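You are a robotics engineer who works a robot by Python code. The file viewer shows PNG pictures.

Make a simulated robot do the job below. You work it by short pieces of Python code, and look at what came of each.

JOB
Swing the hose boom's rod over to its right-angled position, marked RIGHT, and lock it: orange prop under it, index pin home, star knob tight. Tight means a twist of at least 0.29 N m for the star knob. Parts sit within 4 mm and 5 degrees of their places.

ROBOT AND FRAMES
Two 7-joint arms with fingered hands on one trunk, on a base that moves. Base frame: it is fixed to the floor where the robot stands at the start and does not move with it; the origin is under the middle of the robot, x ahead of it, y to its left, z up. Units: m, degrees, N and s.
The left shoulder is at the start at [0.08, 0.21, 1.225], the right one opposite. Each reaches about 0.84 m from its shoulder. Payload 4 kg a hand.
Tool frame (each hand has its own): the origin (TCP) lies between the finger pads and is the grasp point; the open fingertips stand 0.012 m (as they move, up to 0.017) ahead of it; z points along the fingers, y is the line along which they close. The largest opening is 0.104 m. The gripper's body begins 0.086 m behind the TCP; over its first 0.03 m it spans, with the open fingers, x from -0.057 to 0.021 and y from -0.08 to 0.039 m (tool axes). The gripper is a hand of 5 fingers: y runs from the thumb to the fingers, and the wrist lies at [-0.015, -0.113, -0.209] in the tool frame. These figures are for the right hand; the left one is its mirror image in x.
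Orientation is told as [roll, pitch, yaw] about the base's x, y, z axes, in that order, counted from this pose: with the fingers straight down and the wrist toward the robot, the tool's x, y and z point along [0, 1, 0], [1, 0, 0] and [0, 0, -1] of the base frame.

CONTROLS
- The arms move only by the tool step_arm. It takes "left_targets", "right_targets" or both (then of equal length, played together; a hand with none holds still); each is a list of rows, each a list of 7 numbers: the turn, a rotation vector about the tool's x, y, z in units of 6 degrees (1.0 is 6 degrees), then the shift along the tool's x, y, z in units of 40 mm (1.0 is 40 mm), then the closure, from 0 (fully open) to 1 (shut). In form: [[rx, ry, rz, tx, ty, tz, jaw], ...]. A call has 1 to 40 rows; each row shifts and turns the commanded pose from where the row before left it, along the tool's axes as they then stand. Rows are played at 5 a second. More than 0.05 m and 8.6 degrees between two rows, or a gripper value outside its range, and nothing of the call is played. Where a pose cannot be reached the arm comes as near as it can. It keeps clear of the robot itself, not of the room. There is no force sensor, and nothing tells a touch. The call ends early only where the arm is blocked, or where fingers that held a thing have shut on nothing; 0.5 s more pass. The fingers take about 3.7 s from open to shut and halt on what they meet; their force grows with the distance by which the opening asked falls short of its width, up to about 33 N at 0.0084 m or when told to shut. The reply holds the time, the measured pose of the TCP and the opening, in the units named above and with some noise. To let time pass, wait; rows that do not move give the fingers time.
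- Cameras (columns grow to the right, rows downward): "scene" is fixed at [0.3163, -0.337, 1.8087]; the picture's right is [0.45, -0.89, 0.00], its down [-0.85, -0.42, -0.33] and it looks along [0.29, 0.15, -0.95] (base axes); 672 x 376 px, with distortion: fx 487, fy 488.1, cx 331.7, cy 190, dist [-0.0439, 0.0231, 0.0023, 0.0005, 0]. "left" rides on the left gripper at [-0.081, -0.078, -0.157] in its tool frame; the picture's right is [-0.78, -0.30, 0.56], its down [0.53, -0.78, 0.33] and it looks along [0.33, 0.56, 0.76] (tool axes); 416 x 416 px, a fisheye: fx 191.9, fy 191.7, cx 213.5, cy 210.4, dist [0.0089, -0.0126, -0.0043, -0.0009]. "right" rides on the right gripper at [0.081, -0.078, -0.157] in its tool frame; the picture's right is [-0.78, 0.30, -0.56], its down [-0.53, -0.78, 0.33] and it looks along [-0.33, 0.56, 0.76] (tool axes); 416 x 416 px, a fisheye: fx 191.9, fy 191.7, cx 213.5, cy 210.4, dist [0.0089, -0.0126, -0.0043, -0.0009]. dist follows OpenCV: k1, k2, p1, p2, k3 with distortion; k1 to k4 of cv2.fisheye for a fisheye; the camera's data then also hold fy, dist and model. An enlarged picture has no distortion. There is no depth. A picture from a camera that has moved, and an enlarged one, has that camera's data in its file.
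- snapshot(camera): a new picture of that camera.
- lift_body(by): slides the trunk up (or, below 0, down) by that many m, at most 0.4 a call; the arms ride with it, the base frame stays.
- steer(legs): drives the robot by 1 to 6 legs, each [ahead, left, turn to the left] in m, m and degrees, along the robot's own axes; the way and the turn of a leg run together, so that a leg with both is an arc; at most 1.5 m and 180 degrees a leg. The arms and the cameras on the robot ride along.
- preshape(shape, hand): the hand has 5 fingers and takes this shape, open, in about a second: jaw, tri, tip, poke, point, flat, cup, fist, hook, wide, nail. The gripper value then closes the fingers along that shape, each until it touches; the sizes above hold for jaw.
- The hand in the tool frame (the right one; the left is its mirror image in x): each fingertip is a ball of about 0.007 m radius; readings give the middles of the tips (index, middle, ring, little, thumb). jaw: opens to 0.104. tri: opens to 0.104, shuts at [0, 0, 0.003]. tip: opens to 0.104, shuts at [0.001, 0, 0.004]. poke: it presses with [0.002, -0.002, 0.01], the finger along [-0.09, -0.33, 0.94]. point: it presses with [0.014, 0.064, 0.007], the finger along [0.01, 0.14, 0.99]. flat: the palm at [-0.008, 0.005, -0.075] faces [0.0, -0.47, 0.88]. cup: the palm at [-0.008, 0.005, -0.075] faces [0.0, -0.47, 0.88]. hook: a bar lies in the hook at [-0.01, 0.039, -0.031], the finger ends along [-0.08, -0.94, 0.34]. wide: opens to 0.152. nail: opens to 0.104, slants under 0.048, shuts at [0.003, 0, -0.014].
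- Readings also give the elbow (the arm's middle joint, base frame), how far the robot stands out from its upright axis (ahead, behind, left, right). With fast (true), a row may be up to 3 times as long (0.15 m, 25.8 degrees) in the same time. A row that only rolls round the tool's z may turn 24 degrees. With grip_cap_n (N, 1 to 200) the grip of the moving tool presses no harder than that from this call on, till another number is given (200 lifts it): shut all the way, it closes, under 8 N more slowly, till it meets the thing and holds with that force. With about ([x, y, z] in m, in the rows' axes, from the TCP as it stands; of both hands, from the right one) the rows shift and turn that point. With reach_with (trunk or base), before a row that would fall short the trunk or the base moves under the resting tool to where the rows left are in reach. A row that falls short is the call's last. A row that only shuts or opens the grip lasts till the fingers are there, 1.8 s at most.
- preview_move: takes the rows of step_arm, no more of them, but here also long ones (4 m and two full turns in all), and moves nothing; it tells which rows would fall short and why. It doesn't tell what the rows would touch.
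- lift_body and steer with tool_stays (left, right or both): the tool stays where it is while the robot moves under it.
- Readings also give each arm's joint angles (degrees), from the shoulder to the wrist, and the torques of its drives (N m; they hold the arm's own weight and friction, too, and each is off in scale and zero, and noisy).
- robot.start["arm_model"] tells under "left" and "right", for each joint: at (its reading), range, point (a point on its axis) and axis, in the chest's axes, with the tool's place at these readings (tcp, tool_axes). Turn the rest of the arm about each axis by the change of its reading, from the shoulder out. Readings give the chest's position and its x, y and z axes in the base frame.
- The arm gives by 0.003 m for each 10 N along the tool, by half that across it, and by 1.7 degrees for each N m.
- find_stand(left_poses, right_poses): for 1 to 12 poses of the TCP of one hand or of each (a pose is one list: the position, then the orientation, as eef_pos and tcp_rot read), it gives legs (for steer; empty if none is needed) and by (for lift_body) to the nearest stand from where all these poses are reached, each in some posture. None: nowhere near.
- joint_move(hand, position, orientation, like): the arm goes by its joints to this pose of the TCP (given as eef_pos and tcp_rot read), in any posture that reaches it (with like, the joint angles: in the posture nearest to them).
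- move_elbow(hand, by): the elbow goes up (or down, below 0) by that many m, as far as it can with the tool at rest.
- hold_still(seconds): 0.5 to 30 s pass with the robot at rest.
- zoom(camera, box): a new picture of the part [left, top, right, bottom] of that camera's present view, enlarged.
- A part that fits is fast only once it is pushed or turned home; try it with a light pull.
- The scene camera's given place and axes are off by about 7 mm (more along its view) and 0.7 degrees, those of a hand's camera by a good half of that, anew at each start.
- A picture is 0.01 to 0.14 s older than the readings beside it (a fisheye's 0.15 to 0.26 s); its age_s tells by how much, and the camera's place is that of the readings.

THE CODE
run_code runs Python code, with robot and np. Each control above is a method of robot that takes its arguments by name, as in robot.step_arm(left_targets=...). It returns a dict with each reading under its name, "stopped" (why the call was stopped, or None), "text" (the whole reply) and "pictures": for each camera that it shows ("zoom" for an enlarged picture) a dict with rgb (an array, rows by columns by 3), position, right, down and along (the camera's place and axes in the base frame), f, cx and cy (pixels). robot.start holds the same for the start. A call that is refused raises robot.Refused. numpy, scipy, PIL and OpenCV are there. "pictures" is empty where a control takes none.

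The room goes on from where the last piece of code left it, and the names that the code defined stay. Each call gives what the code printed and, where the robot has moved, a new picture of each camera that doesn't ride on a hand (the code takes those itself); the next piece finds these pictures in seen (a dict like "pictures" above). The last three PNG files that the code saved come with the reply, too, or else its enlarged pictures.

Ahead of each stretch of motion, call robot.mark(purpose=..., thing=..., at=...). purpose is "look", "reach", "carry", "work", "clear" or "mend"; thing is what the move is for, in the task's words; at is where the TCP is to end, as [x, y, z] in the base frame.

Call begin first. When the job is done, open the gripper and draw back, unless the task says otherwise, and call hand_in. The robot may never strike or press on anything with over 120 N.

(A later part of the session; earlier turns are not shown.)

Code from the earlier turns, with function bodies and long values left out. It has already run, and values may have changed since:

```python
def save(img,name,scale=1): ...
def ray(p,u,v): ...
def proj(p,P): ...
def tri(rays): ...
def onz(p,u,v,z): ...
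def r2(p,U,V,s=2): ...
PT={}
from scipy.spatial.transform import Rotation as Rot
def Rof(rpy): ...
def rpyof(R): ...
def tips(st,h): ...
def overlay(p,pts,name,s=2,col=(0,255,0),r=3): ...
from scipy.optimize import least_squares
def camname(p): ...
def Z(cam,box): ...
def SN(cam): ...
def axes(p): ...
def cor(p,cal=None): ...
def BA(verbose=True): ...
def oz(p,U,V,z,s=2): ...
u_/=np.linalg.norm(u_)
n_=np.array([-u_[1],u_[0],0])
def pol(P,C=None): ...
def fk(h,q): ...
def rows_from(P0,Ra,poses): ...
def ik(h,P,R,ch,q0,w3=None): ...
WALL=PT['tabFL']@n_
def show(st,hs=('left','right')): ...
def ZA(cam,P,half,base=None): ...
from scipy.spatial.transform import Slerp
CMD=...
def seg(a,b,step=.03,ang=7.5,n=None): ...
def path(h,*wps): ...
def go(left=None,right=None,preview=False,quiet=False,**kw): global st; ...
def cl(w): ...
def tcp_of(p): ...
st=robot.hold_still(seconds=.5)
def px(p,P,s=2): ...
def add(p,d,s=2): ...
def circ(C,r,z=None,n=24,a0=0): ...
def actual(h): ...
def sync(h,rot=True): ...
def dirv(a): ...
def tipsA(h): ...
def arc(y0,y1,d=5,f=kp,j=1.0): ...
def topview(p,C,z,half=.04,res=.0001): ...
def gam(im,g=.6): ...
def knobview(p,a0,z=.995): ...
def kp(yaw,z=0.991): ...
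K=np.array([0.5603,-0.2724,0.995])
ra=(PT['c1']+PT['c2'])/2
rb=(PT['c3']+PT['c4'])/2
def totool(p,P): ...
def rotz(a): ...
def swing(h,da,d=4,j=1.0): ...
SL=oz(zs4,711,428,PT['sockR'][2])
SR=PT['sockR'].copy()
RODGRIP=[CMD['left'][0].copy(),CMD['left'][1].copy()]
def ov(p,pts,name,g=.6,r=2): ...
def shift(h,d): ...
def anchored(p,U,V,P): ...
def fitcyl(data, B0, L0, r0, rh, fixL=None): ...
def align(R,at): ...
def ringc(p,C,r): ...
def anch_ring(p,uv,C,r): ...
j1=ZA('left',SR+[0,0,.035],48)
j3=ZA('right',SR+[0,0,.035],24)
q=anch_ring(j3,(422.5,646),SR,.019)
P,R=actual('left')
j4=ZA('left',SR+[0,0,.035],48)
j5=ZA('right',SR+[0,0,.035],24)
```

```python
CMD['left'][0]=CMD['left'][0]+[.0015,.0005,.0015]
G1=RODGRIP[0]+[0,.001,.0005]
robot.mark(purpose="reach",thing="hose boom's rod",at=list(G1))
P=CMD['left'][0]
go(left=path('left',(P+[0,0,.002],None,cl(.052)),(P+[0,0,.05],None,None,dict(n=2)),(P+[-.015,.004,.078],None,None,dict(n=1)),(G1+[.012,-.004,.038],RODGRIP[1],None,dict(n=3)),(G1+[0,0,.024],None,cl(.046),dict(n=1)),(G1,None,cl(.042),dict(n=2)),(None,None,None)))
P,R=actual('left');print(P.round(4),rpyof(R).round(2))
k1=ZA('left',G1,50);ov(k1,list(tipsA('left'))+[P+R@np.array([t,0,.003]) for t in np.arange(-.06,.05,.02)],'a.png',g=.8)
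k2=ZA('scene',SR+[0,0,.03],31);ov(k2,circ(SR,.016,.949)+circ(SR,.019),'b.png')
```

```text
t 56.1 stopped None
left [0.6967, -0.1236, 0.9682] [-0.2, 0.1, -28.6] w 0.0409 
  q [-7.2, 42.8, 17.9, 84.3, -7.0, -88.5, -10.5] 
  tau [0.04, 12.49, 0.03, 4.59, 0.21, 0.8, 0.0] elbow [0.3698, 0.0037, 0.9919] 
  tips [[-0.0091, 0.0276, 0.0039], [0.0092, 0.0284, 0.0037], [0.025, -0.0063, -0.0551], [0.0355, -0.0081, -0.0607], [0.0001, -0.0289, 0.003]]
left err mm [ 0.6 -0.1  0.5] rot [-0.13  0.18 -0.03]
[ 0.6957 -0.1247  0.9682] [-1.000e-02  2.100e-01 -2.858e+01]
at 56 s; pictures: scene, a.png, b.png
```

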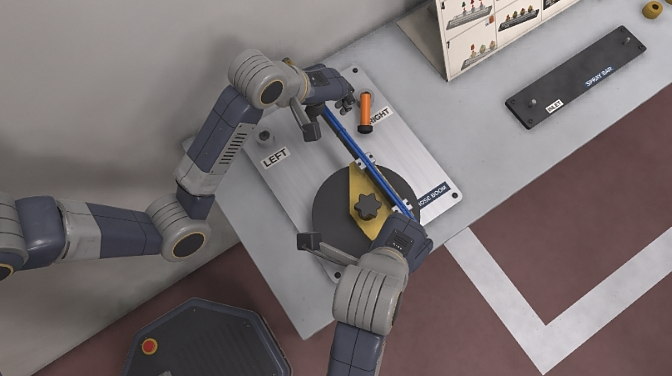

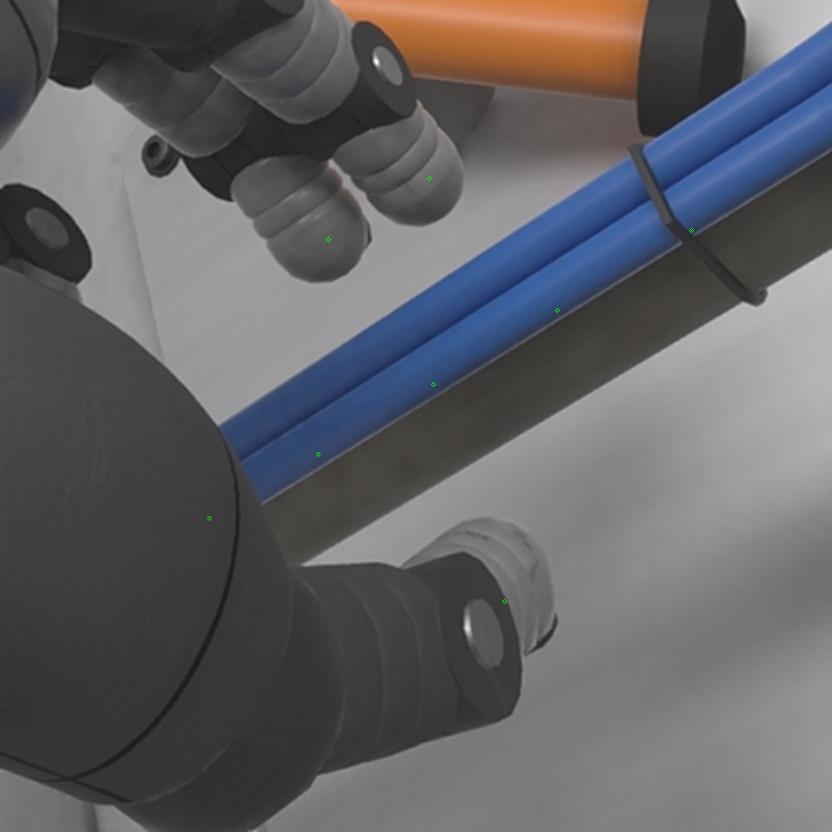

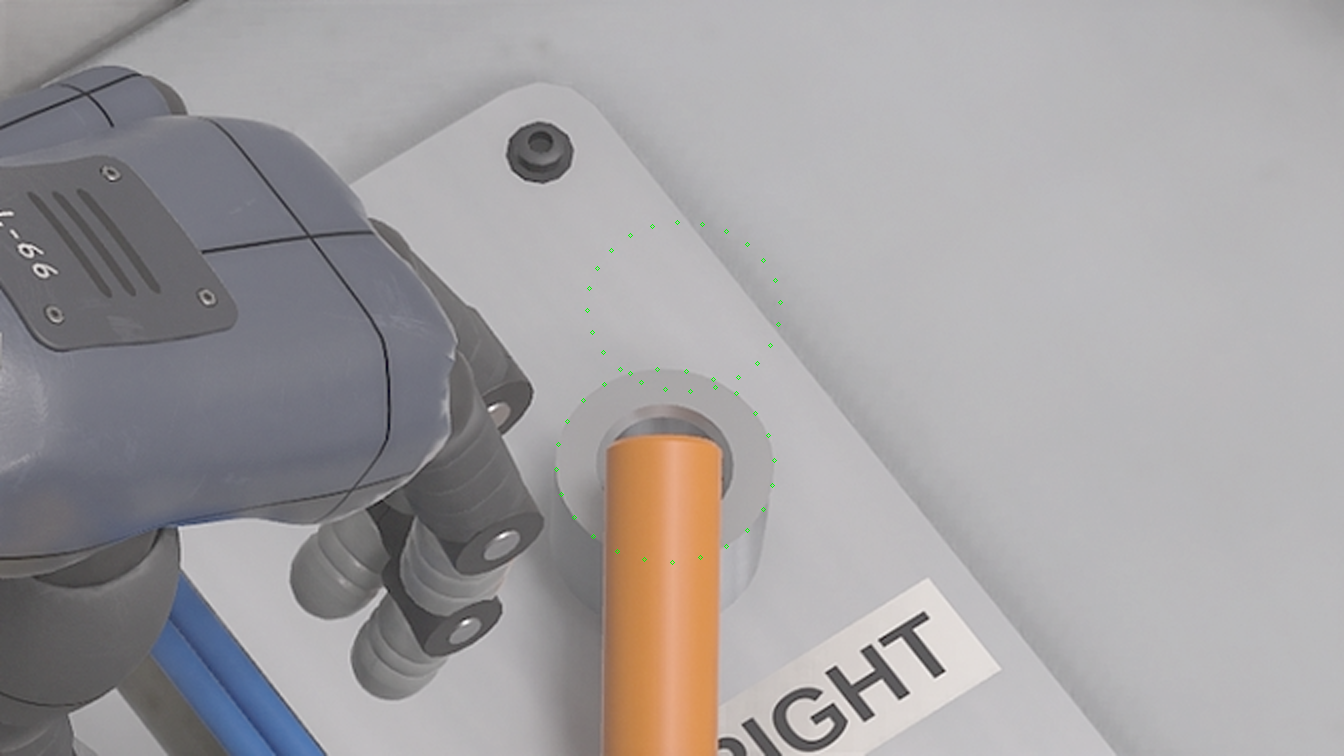

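```python
PM=np.array([.77,-.172,.895])
m1=ZA('scene',PM,31);ov(m1,[],'a.png')
m2=ZA('left',PM,36);ov(m2,[PT['scrFR']],'b.png')
m3=ZA('right',PM,24);ov(m3,circ(SR,.019)+[PT['scrFR']],'c.png')
```

```text
at 56 s; pictures: a.png, b.png, c.png
```

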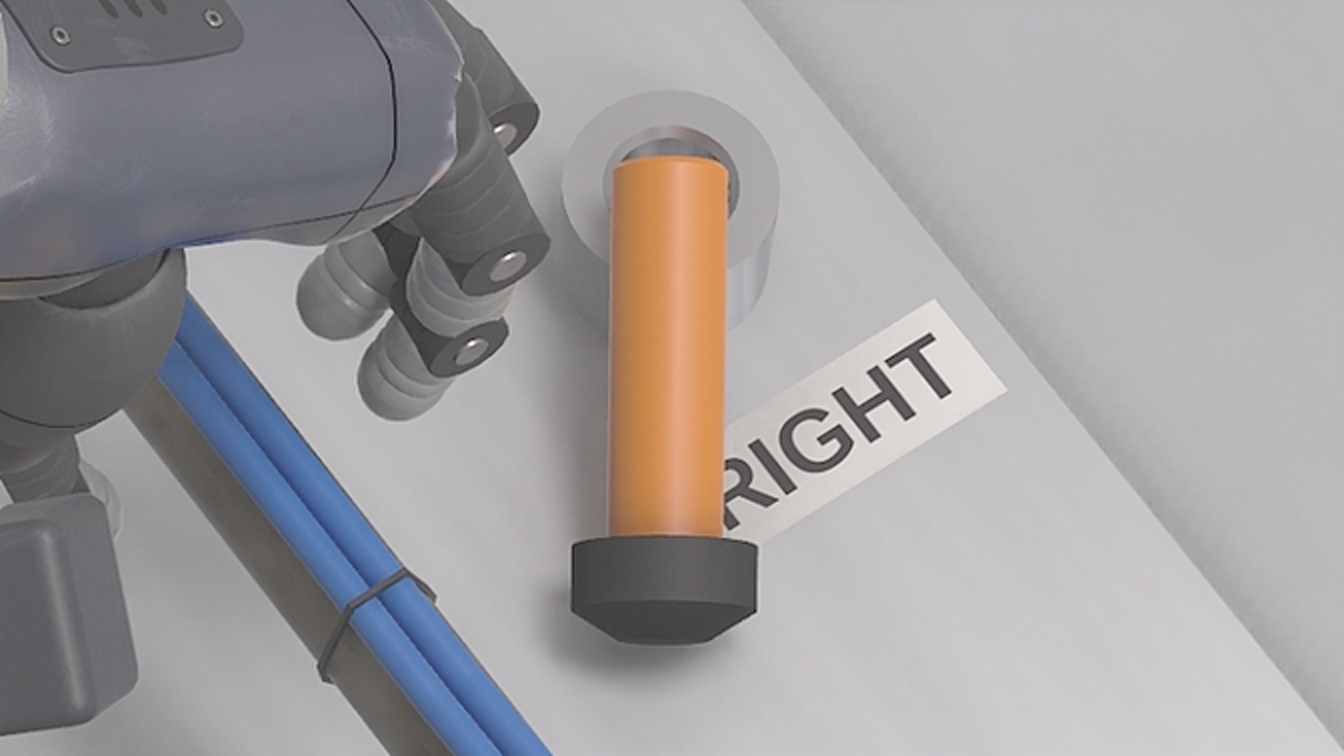

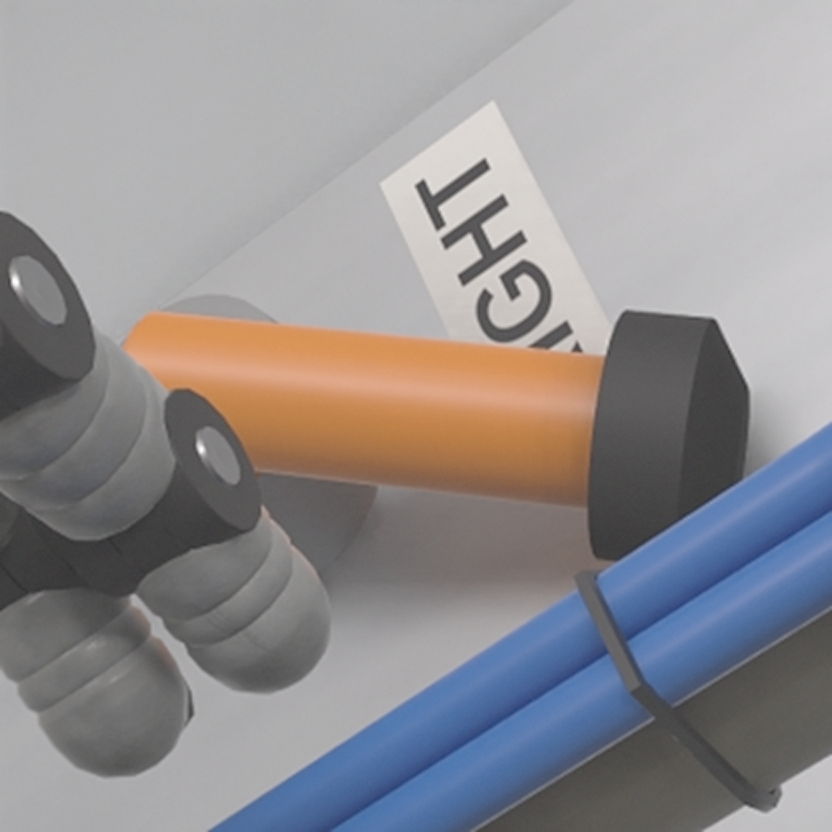

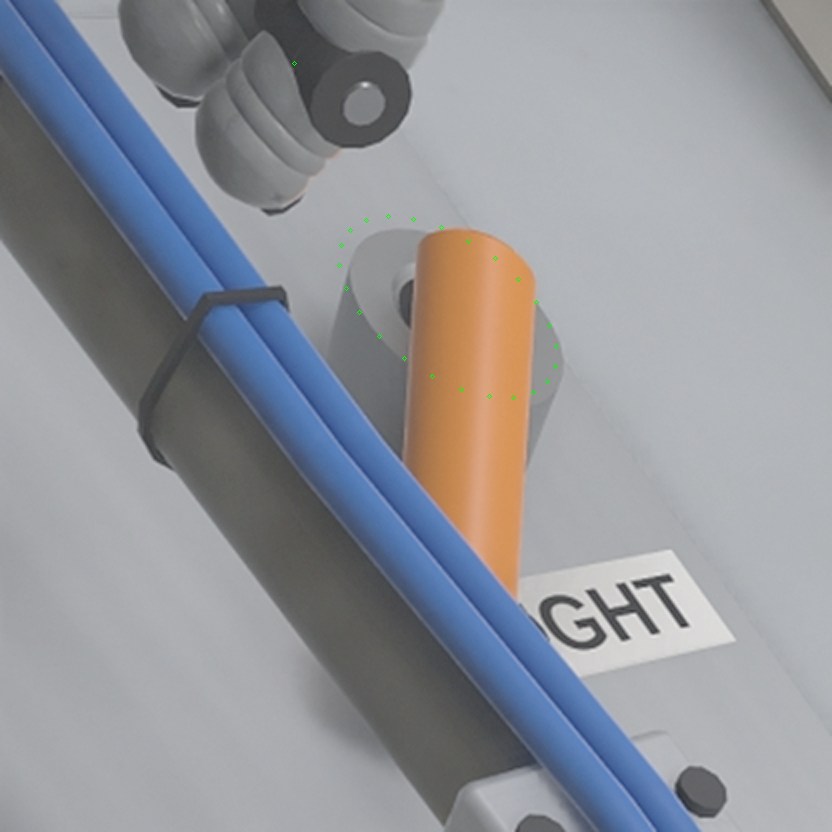

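```python
ZP=.8718
l1=oz(m1,934,298,ZP);l2=oz(m1,1007,391,ZP);print(l1,l2,oz(m2,381,184,ZP),oz(m2,493,100,ZP))
q1=cor(m1);q2=anchored(m2,381,184,l1);q3=anchored(m3,671,550,l1)
Rs=[r2(q1,*uv) for uv in[(612,175),(609,530),(728,175),(724,530)]]+[r2(q2,*uv) for uv in[(165,312),(600,357),(265,470),(585,505)]]+[r2(q3,*uv) for uv in[(417,255),(406,450),(535,290),(517,590)]]
def f(x):
    a=dirv(x[2])*np.cos(np.radians(x[3]))+[0,0,np.sin(np.radians(x[3]))];C=np.array([.77,x[0],x[1]])
    return [1000*(abs((C-o)@np.cross(d,a))/np.linalg.norm(np.cross(d,a))-.01) for o,d in Rs]
s=least_squares(f,[-.172,.897,206,-13],x_scale=[.001,.001,1,1]);x=s.x;print(x,s.fun.round(2))
AX=dirv(x[2])*np.cos(np.radians(x[3]))+[0,0,np.sin(np.radians(x[3]))];C=np.array([.77,x[0],x[1]])
def onax(r): return tri([r,(C,AX)])[0]
FOOT=onax(r2(q1,670,168));HU=onax(r2(q1,664,545));HT=onax(r2(q1,664,610));print(FOOT,HU,HT,np.linalg.norm(HU-FOOT),onax(r2(q2,612,434)))
```

```text
[ 0.81784858 -0.2021431   0.8718    ] [ 0.80702444 -0.22150163  0.8718    ] [ 0.81910743 -0.20116397  0.8718    ] [ 0.80896297 -0.22050883  0.8718    ]
[-1.71186393e-01  9.00218402e-01  2.06669075e+02 -1.95974020e+01] [ 0.02 -0.08 -0.15 -0.21 -0.11 -0.33 -0.09 -0.57 -0.32 -0.36 -0.22 -0.39]
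[ 0.79836457 -0.15688815  0.91152483] [ 0.74388793 -0.18404366  0.88984221] [ 0.73452409 -0.18881028  0.88610473] 0.06461625988255644 [ 0.7441252  -0.18419698  0.88991169]
at 56 s; pictures: none, as the robot has not moved
```

```python
def handpts(w):
    y=w/2+.007;S=[]
    for xx in(-.009,.009): S+=[('ftip',xx,y,.004,.007),('dip',xx,y+.014,-.005,.008),('pip',xx,y+.022,-.025,.009),('mcp',xx,.03,-.065,.013)]
    S+=[('ttip',0,-y,.003,.008),('tip2',0,-y-.012,-.013,.011),('tprox',0,-y*.6-.025,-.045,.013),('then',-.002,-y*.4-.025,-.075,.022)]
    S+=[('ring',.028,.02,-.035,.01),('ring2',.027,0,-.045,.009),('lit',.045,.015,-.045,.01),('lit2',.04,-.003,-.052,.009),('litm',.045,.018,-.08,.013),('uln',.043,-.01,-.10,.015),('uln2',.043,-.03,-.115,.015)]
    S+=[('fl',.015,-.052,-.128,.042),('fl2',.015,-.08,-.165,.045),('wr',.015,-.113,-.209,.055),('cam',-.085,-.085,-.167,.03),('brk',-.05,-.08,-.165,.012)]
    return [s[0] for s in S],np.array([s[1:] for s in S])
def dcyl(P,C,r,top):
    a=np.hypot(*(P-C)[:2])-r;b=P[2]-top
    return np.hypot(max(a,0),max(b,0)) if max(a,b)>0 else max(a,b)
def dbox(P,u0,u1,n0,n1,top):
    u=(P-K)@u_;n=(P-K)@n_;d=np.array([max(u0-u,u-u1),max(n0-n,n-n1),P[2]-top])
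    return np.linalg.norm(np.maximum(d,0)) if d.max()>0 else d.max()
def dseg(P,A,B):
    t=np.clip((P-A)@(B-A)/((B-A)@(B-A)),0,1);return np.linalg.norm(P-A-t*(B-A))
def obst(P,sw=-24.3):
    rr=lambda Q,z:np.r_[(K+rotz(sw)@(np.array(Q)-K))[:2],z]
    t0=[.604,-.375,0];t1=PT['rodtip']
    return dict(rod=dseg(P,rr(t0,.965),rr(t1,.965))-.01,hose=dseg(P,rr(t0,.977),rr(t1,.977))-.008,clamp=min(dcyl(P,rr(ra,0),.022,.98),dcyl(P,rr(rb,0),.022,.98)),
      knob=dcyl(P,K,.024,.996),disc=dcyl(P,K,.105,.951),plate=dbox(P,-.113,.198,-.067,.309,.8725),table=dbox(P,-.218,2,-.125,.364,.862),sL=dcyl(P,SL,.019,.897),sR=dcyl(P,SR,.019,.897),wall=WALL-P@n_)
def clear(P,R,w,sw=-24.3,k=4):
    nm,S=handpts(w);out=[]
    for n,s in zip(nm,S):
        o=obst(P+R@s[:3],sw);m=min(o,key=o.get);out.append((int(round((o[m]-s[3])*1000)),n,m))
    return sorted(out)[:k]
def chest(): return (np.array(st['chest position']),np.array(st['chest axes']).T)
GP=FOOT+AX*.046
def gripR(beta,psi):
    R=Rof([0,0,x[2]-270])@Rot.from_euler('y',-x[3]+beta,degrees=True).as_matrix()
    R1=Rot.from_rotvec(AX*np.radians(psi)).as_matrix()@R
    if R1[2,1]>0: R1=Rot.from_rotvec(-AX*np.radians(psi)).as_matrix()@R
    return R1
for beta in(0,5,10,15):
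  for psi in(0,10,18):
    R=gripR(beta,psi);P=GP-R@[0,0,.0025]
    q,e,pts=ik('left',P,R,chest(),st['left_joint angles'],w3=15)
    print(beta,psi,(R.T@AX).round(2),clear(P,R,.036),q.round(0),round(e,1))
```

```text
0 0 [-1. -0.  0.] [(2, 'fl', 'hose'), (5, 'then', 'rod'), (12, 'ftip', 'plate'), (15, 'ttip', 'plate')] [ -5.  47.  15.  59.   1. -65. -49.] 0.0
0 10 [-1. -0. -0.] [(8, 'ftip', 'plate'), (13, 'dip', 'plate'), (14, 'ftip', 'plate'), (16, 'then', 'rod')] [ -7.  54.  15.  50. -10. -69. -43.] 0.0
0 18 [-1. -0. -0.] [(5, 'ftip', 'plate'), (8, 'dip', 'plate'), (11, 'ftip', 'plate'), (14, 'dip', 'plate')] [ -7.  61.  15.  39. -18. -72. -38.] 0.0
5 0 [-1.   -0.   -0.09] [(-3, 'fl', 'hose'), (1, 'then', 'rod'), (11, 'ftip', 'plate'), (15, 'ttip', 'plate')] [ -7.  45.  15.  61.  -3. -62. -49.] 0.0
5 10 [-1.   -0.   -0.09] [(7, 'ftip', 'plate'), (11, 'fl', 'hose'), (12, 'dip', 'plate'), (12, 'then', 'rod')] [ -9.  52.  15.  53. -14. -67. -43.] 0.0
5 18 [-1.   -0.   -0.09] [(4, 'ftip', 'plate'), (7, 'dip', 'plate'), (12, 'ftip', 'plate'), (14, 'dip', 'plate')] [-10.  58.  15.  42. -21. -70. -38.] 0.0
10 0 [-0.98 -0.   -0.17] [(-9, 'fl', 'hose'), (-2, 'then', 'rod'), (11, 'ftip', 'plate'), (15, 'ttip', 'plate')] [ -9.  43.  15.  64.  -7. -59. -48.] 0.0
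10 10 [-0.98 -0.   -0.17] [(4, 'fl', 'hose'), (7, 'ftip', 'plate'), (8, 'then', 'rod'), (11, 'dip', 'plate')] [-11.  50.  15.  55. -17. -65. -43.] 0.0
10 18 [-0.98 -0.   -0.17] [(4, 'ftip', 'plate'), (6, 'dip', 'plate'), (12, 'ftip', 'plate'), (14, 'cam', 'clamp')] [-11.  56.  15.  45. -25. -69. -39.] 0.0
15 0 [-0.97 -0.   -0.26] [(-15, 'fl', 'hose'), (-5, 'then', 'rod'), (6, 'cam', 'disc'), (10, 'ftip', 'plate')] [-11.  40.  15.  66. -11. -56. -48.] 0.0
15 10 [-0.97 -0.   -0.26] [(-3, 'fl', 'hose'), (4, 'then', 'rod'), (6, 'ftip', 'plate'), (10, 'dip', 'plate')] [-13.  47.  15.  57. -21. -62. -43.] 0.0
15 18 [-0.97 -0.   -0.26] [(3, 'ftip', 'plate'), (5, 'dip', 'plate'), (6, 'cam', 'knob'), (7, 'fl', 'hose')] [-13.  54.  15.  48. -29. -67. -39.] 0.0
at 56 s; pictures: none, as the robot has not moved
```

```python
RG=gripR(3,11);PGr=GP-RG@[0,0,.0025];atool=RG.T@AX;ftool=RG.T@(FOOT-PGr);print(rpyof(RG),PGr,atool,ftool)
def sideR(A,at): 
    z=dirv(A);xx=np.array([0,0,-1.]);return align(np.array([xx,np.cross(z,xx),z]).T,at)
for A in(-50,-40,-30,-20,-10,0):
    R=sideR(A,atool);P=np.r_[SL[:2],.876]-R@ftool
    for w3 in(15,-15):
        q,e,pts=ik('left',P,R,chest(),[0,0,0,100,60,-30,0],w3=w3)
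        print(A,P.round(3),clear(P,R,.05,k=3),q.round(0),round(e,1),pts[3].round(2),round(WALL-pts[3]@n_,2),round(np.degrees(Rot.from_matrix(RG.T@R).magnitude())))
def sim(h,ps,q=None,w=.03,every=1):
    q=np.array(st[h+'_joint angles']) if q is None else q
    for i,(P,R,j) in enumerate(ps):
        q,e,pts=ik(h,P,R,chest(),q)
        if i%every==0 or i==len(ps)-1: print(i,P.round(3),q.round(0),round(e,1),'elb',pts[3].round(2),round(WALL-pts[3]@n_,2),clear(P,R,w,k=2) if h=='left' else '')
    return q
P0=CMD['left'][0]
pre=PGr+[0.004,-.002,.04]
Rm=Slerp([0,1],Rot.from_matrix([CMD['left'][1],RG]))(.6).as_matrix()
pa=path('left',(P0+[0,0,.04],None,None,dict(n=2)),([.755,-.17,1.0],Rm,None),(pre,RG,cl(.038)))
q=sim('left',pa,w=.042)
```

```text
[ 22.93553863  10.35554423 -59.60069879] [ 0.75900863 -0.1771886   0.89836088] [-9.98629535e-01 -2.30488134e-16 -5.23359562e-02] [ 4.59369586e-02 -8.61178263e-18  4.90745399e-03]
-50 [ 0.625 -0.009  0.922] [(-3, 'lit', 'plate'), (6, 'lit2', 'plate'), (6, 'litm', 'table')] [ -8. -20.  15. 100.  60.  13.  34.] 0.0 [0.13 0.2  0.95] 0.16 144
-50 [ 0.625 -0.009  0.922] [(-3, 'lit', 'plate'), (6, 'lit2', 'plate'), (6, 'litm', 'table')] [ 36. -20. -14. 100. -36.   8. 119.] 0.0 [0.11 0.12 0.95] 0.24 144
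-40 [ 0.624 -0.01   0.922] [(-3, 'lit', 'plate'), (6, 'litm', 'table'), (7, 'uln', 'table')] [-20. -19.  15.  99.  85.  33.  12.] 0.0 [0.15 0.21 0.95] 0.14 149
-40 [ 0.624 -0.01   0.922] [(-3, 'lit', 'plate'), (6, 'litm', 'table'), (7, 'uln', 'table')] [ 24. -19. -15.  99.  65.  20.  20.] 0.0 [0.11 0.15 0.95] 0.21 149
-30 [ 0.624 -0.01   0.922] [(-2, 'lit', 'plate'), (6, 'litm', 'table'), (7, 'uln', 'table')] [-29. -15.  15.  97.  90.  52.   6.] 0.0 [0.17 0.21 0.94] 0.13 154
-30 [ 0.624 -0.01   0.922] [(-2, 'lit', 'plate'), (6, 'litm', 'table'), (7, 'uln', 'table')] [ 11. -15. -15.  97.  81.  41.   8.] 0.0 [0.14 0.16 0.94] 0.19 154
-20 [ 0.624 -0.01   0.922] [(0, 'lit', 'plate'), (6, 'litm', 'table'), (7, 'lit2', 'plate')] [-34.  -9.  15.  92.  92.  67.   4.] 0.0 [0.19 0.18 0.93] 0.14 160
-20 [ 0.624 -0.01   0.922] [(0, 'lit', 'plate'), (6, 'litm', 'table'), (7, 'lit2', 'plate')] [  1.  -9. -15.  92.  87.  61.   4.] 0.0 [0.17 0.16 0.93] 0.17 160
-10 [ 0.624 -0.011  0.922] [(0, 'lit', 'plate'), (3, 'wr', 'table'), (6, 'lit2', 'plate')] [-36.  -1.  15.  86.  92.  79.   3.] 0.0 [0.21 0.15 0.93] 0.16 165
-10 [ 0.624 -0.011  0.922] [(0, 'lit', 'plate'), (3, 'wr', 'table'), (6, 'lit2', 'plate')] [ -5.  -1. -15.  86.  91.  78.   3.] 0.0 [0.21 0.15 0.93] 0.17 165
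0 [ 0.624 -0.011  0.922] [(-1, 'lit', 'plate'), (1, 'wr', 'table'), (4, 'lit2', 'plate')] [-36.   7.  15.  79.  90.  89.   3.] 0.0 [0.23 0.11 0.92] 0.19 171
0 [ 0.624 -0.011  0.922] [(-1, 'lit', 'plate'), (1, 'wr', 'table'), (4, 'lit2', 'plate')] [-10.   7. -15.  79.  94.  92.   3.] 0.0 [0.24 0.12 0.92] 0.17 171
0 [ 0.696 -0.124  0.988] [ -7.  46.  17.  84.  -8. -91. -10.] 0.0 elb [0.38 0.   1.  ] 0.21 [(12, 'ttip', 'hose'), (14, 'ftip', 'hose')]
1 [ 0.696 -0.124  1.008] [ -7.  48.  17.  84.  -8. -93. -10.] 0.0 elb [ 0.39 -0.    1.01] 0.21 [(23, 'ttip', 'hose'), (24, 'ftip', 'hose')]
2 [ 0.711 -0.135  1.006] [ -6.  51.  15.  78.  -8. -91. -15.] 0.0 elb [ 0.4  -0.01  1.02] 0.21 [(12, 'ttip', 'hose'), (28, 'tip2', 'hose')]
3 [ 0.726 -0.147  1.004] [ -5.  54.  13.  72.  -8. -89. -19.] 0.0 elb [ 0.41 -0.01  1.03] 0.21 [(11, 'ttip', 'hose'), (22, 'tip2', 'hose')]
4 [ 0.74  -0.158  1.002] [ -5.  57.  11.  65.  -8. -86. -23.] 0.0 elb [ 0.42 -0.01  1.04] 0.21 [(21, 'ttip', 'hose'), (24, 'tip2', 'hose')]
5 [ 0.755 -0.17   1.   ] [ -4.  60.   9.  59.  -8. -83. -27.] 0.0 elb [ 0.43 -0.02  1.06] 0.2 [(34, 'tip2', 'hose'), (37, 'ttip', 'hose')]
6 [ 0.758 -0.173  0.979] [ -4.  59.   8.  56.  -8. -80. -31.] 0.0 elb [ 0.43 -0.01  1.05] 0.2 [(27, 'tip2', 'hose'), (37, 'ttip', 'rod')]
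7 [ 0.76  -0.176  0.959] [ -4.  58.   6.  54.  -7. -77. -35.] 0.0 elb [ 0.43 -0.01  1.05] 0.2 [(27, 'tip2', 'rod'), (32, 'tprox', 'hose')]
8 [ 0.763 -0.179  0.938] [ -4.  57.   5.  51.  -7. -74. -39.] 0.0 elb [ 0.42 -0.01  1.04] 0.2 [(28, 'tprox', 'hose'), (31, 'then', 'hose')]
at 56 s; pictures: none, as the robot has not moved
```

```python
robot.mark(purpose="mend",thing="orange prop",at=list(PGr))
pre=PGr+[0.002,-.001,.028]
pa=path('left',(P0+[0,0,.042],None,None,dict(n=2)),([.753,-.168,1.003],Rm,None),(pre,RG,cl(.038)),(None,None,None))
go(left=pa)
P,R=actual('left');print(P.round(4),rpyof(R).round(2))
def propts(F,A,ts=(0,.023,.046,.0646),r=.01):
    e1=np.cross(A,[0,0,1.]) if abs(A[2])<.9 else np.cross(A,[1.,0,0]);e1/=np.linalg.norm(e1);e2=np.cross(A,e1)
    return [F+A*t+r*(np.cos(a)*e1+np.sin(a)*e2) for t in ts for a in np.arange(16)*np.pi/8]
n1=ZA('left',GP,52);ov(n1,propts(FOOT,AX)+list(tipsA('left'))+[l1,l2],'a.png')
n2=ZA('scene',GP,31);ov(n2,propts(FOOT,AX)+list(tipsA('left')),'b.png')
n3=ZA('right',GP+[-.03,0,.06],60);ov(n3,[],'c.png')
```

```text
t 58.4 stopped None
left [0.7631, -0.1773, 0.9254] [23.1, 10.5, -59.5] w 0.0381 
  q [-3.2, 54.7, 4.0, 52.9, -6.5, -73.6, -38.7] 
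  tau [-0.18, 15.31, 1.08, 5.37, 0.1, 0.74, 0.04] elbow [0.4202, -0.0038, 1.0352] 
  tips [[-0.0085, 0.0258, 0.0045], [0.0094, 0.0264, 0.0041], [0.025, -0.0063, -0.0551], [0.0368, -0.0068, -0.062], [0.0001, -0.0262, 0.0021]]
left err mm [ 2.1  0.9 -1. ] rot [ 0.21 -0.07  0.07]
[ 0.7636 -0.1786  0.9249] [ 23.24  10.45 -59.5 ]
at 58 s; pictures: scene, a.png, b.png, c.png
```

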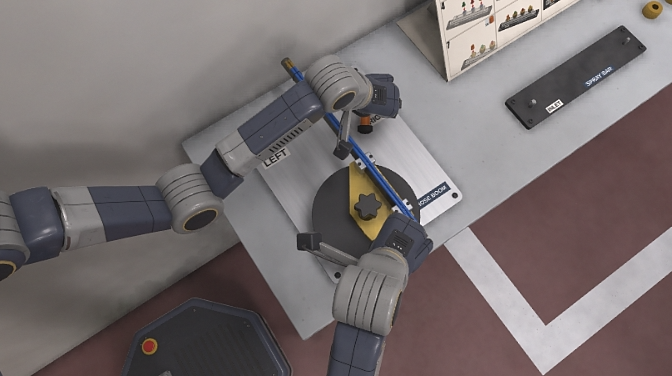

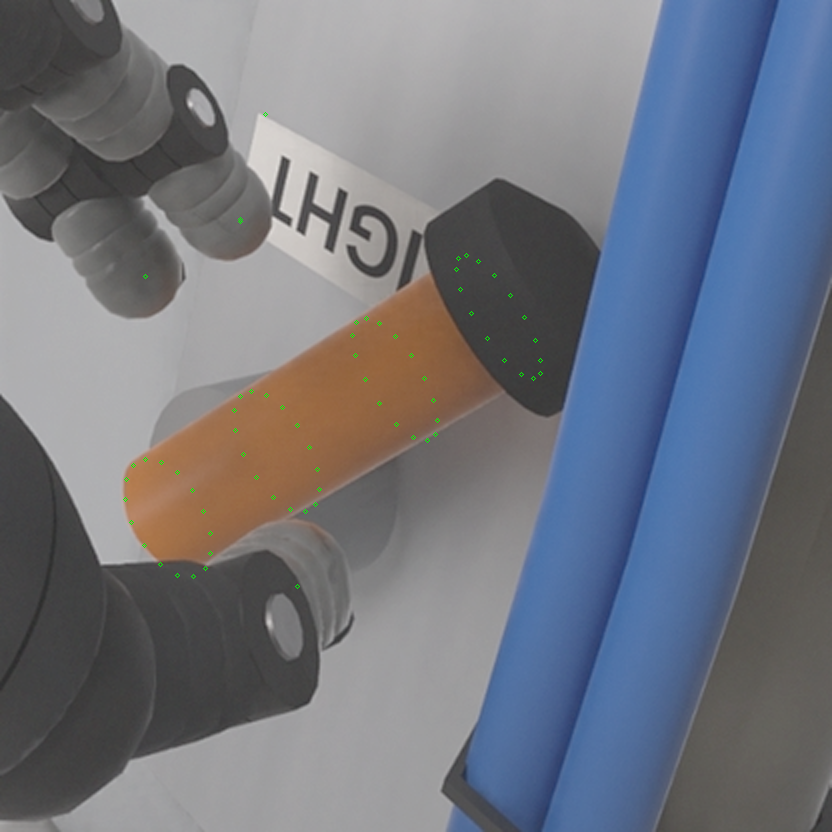

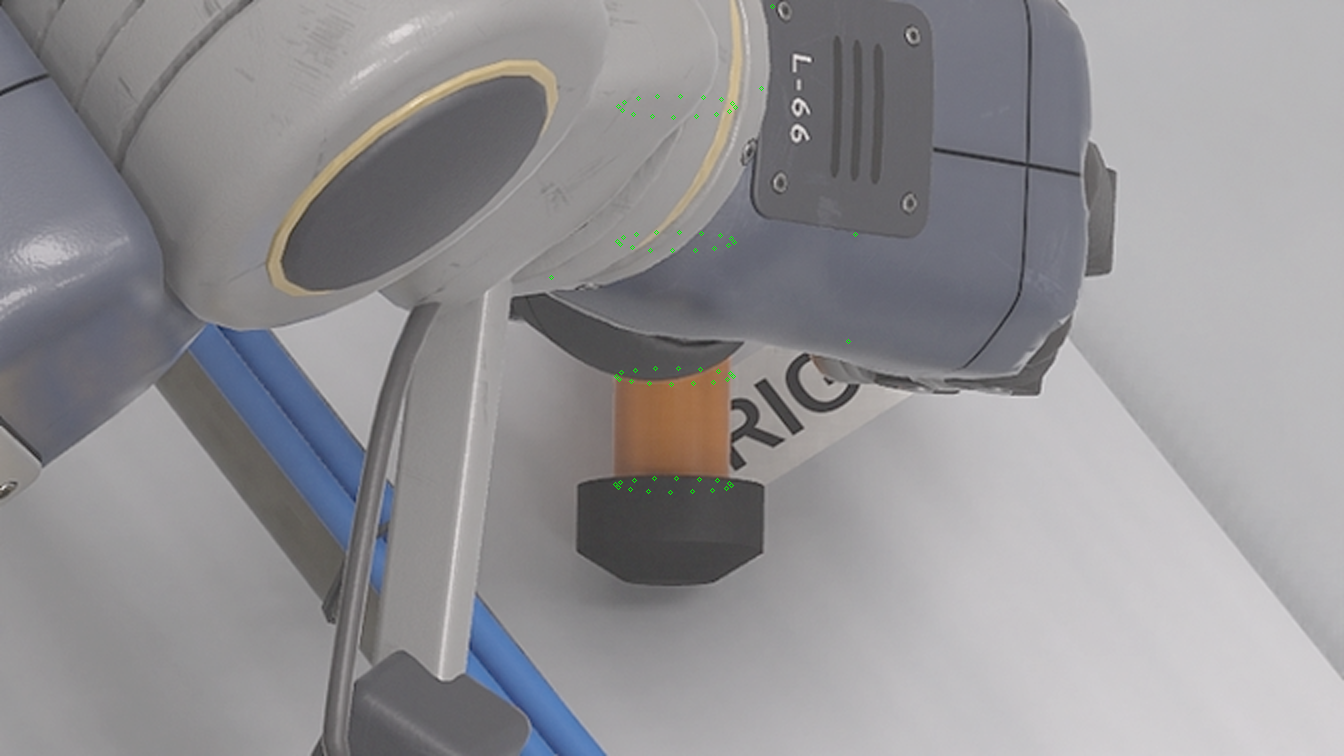

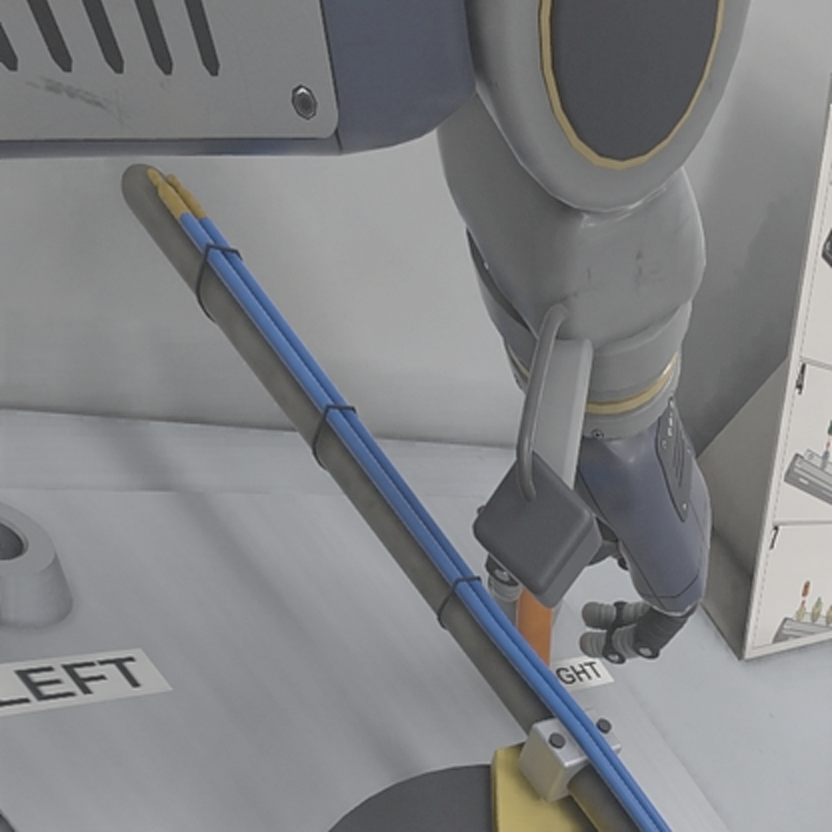

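```python
CMD['left'][0]=CMD['left'][0]+[.0022,0,-.0012]
go(left=path('left',(PGr,None,None,dict(n=3)),(None,None,None)))
P,R=actual('left');print(P.round(4),rpyof(R).round(2),R.T@(GP-P))
n1=ZA('left',GP,52);ov(n1,propts(FOOT,AX)+list(tipsA('left'))+[l1,l2],'a.png')
n3=ZA('right',GP+[-.03,0,.06],60);ov(n3,[],'c.png')
```

```text
t 59.4 stopped None
left [0.7576, -0.1777, 0.8994] [23.1, 10.4, -59.4] w 0.0382 
  q [-3.5, 51.7, 3.9, 52.9, -6.5, -70.8, -38.2] 
  tau [0.15, 15.07, 0.88, 5.44, 0.09, 0.78, -0.03] elbow [0.4102, 0.0046, 1.0227] 
  tips [[-0.0085, 0.0258, 0.0045], [0.0094, 0.0264, 0.0041], [0.025, -0.0063, -0.0551], [0.0368, -0.0068, -0.062], [0.0001, -0.0262, 0.0021]]
left err mm [-1.4 -0.5  1. ] rot [ 0.12 -0.12  0.17]
[ 0.7562 -0.1779  0.8989] [ 23.    10.41 -59.43] [0.00242035 0.000948   0.00393913]
at 59 s; pictures: scene, a.png, c.png
```

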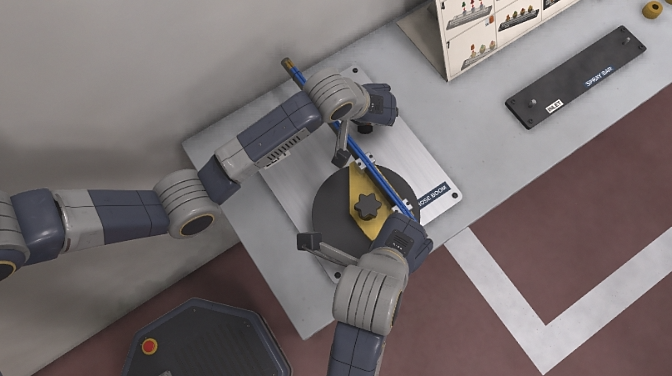

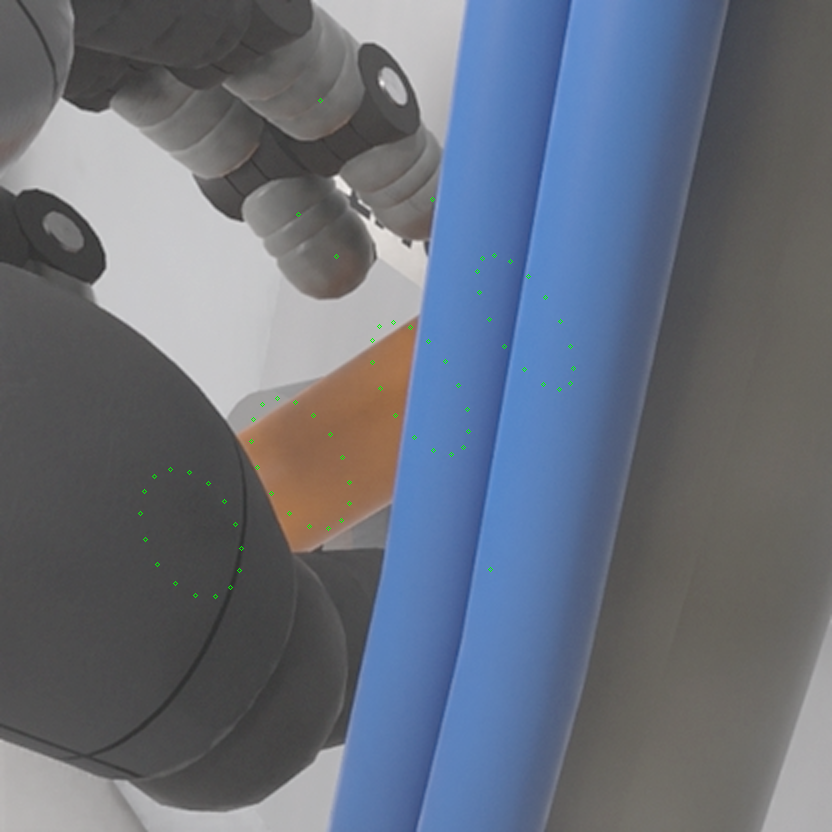

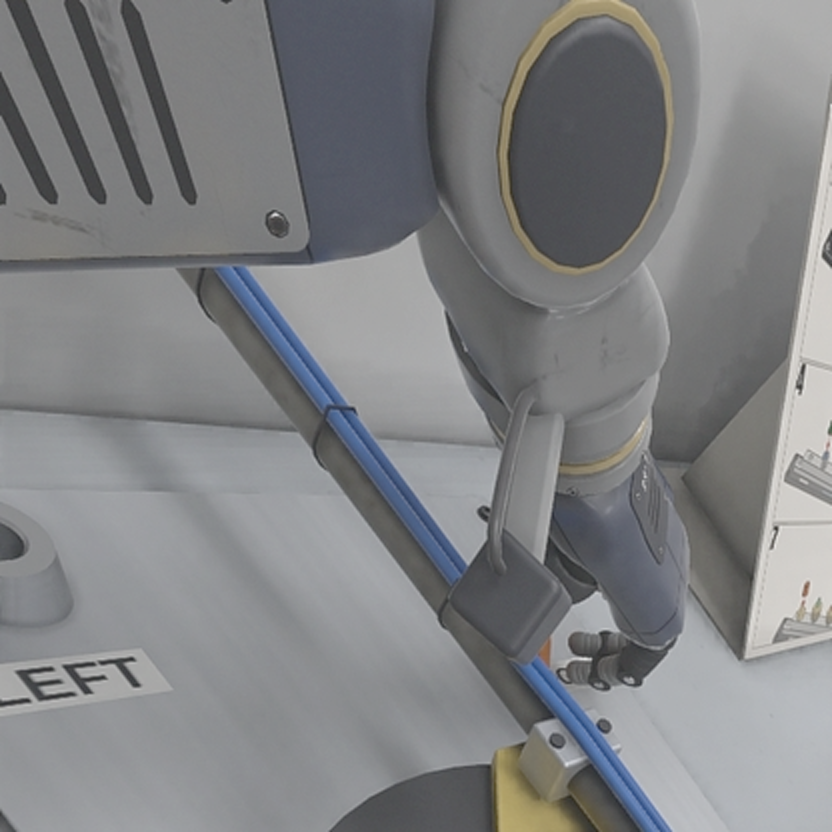

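```python
go(left=path('left',(shift('left',[.001,0,.002]),None,cl(.032)),(None,None,1.0)),grip_cap_n=16)
P,R=actual('left');print(P.round(4),rpyof(R).round(2),R.T@(GP-P))
go(left=path('left',(CMD['left'][0]+[0,0,.022],None,None,dict(n=3)),(None,None,None)))
P,R=actual('left')
n1=ZA('left',P,52);ov(n1,propts(P+R@ftool,R@atool)+list(tipsA('left')),'a.png')
n3=ZA('right',P,30);ov(n3,[],'c.png')
```

```text
t 61.2 stopped None
left [0.7591, -0.1764, 0.8997] [23.0, 10.4, -59.4] w 0.0159 
  q [-3.3, 51.8, 4.0, 52.5, -6.4, -70.4, -38.3] 
  tau [-0.03, 15.56, 0.75, 5.35, 0.07, 0.81, -0.01] elbow [0.413, 0.0039, 1.0219] 
  tips [[-0.008, 0.0132, 0.0043], [0.0089, 0.0141, 0.0037], [0.0247, -0.0073, -0.0595], [0.0363, -0.0081, -0.0663], [-0.0008, -0.015, 0.0026]]
left err mm [-1.2 -0.3  2.8] rot [ 0.07 -0.03  0.19]
[ 0.7586 -0.1777  0.8974] [ 23.14  10.44 -59.37] [ 0.0009162  -0.00036178  0.00190576]
t 62.3 stopped None
left [0.7585, -0.1769, 0.9203] [23.0, 10.4, -59.4] w 0.0157 
  q [-4.3, 53.4, 5.8, 54.3, -7.6, -73.6, -39.2] 
  tau [0.04, 15.98, 0.42, 5.41, 0.07, 0.87, -0.02] elbow [0.4114, -0.0058, 1.0304] 
  tips [[-0.008, 0.0132, 0.0043], [0.0088, 0.0138, 0.003], [0.0249, -0.0036, -0.0666], [0.0362, -0.006, -0.0711], [-0.0005, -0.016, 0.0018]]
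left err mm [-1.8 -0.8  1.4] rot [ 0.07 -0.03  0.19]
at 62 s; pictures: scene, a.png, c.png
```

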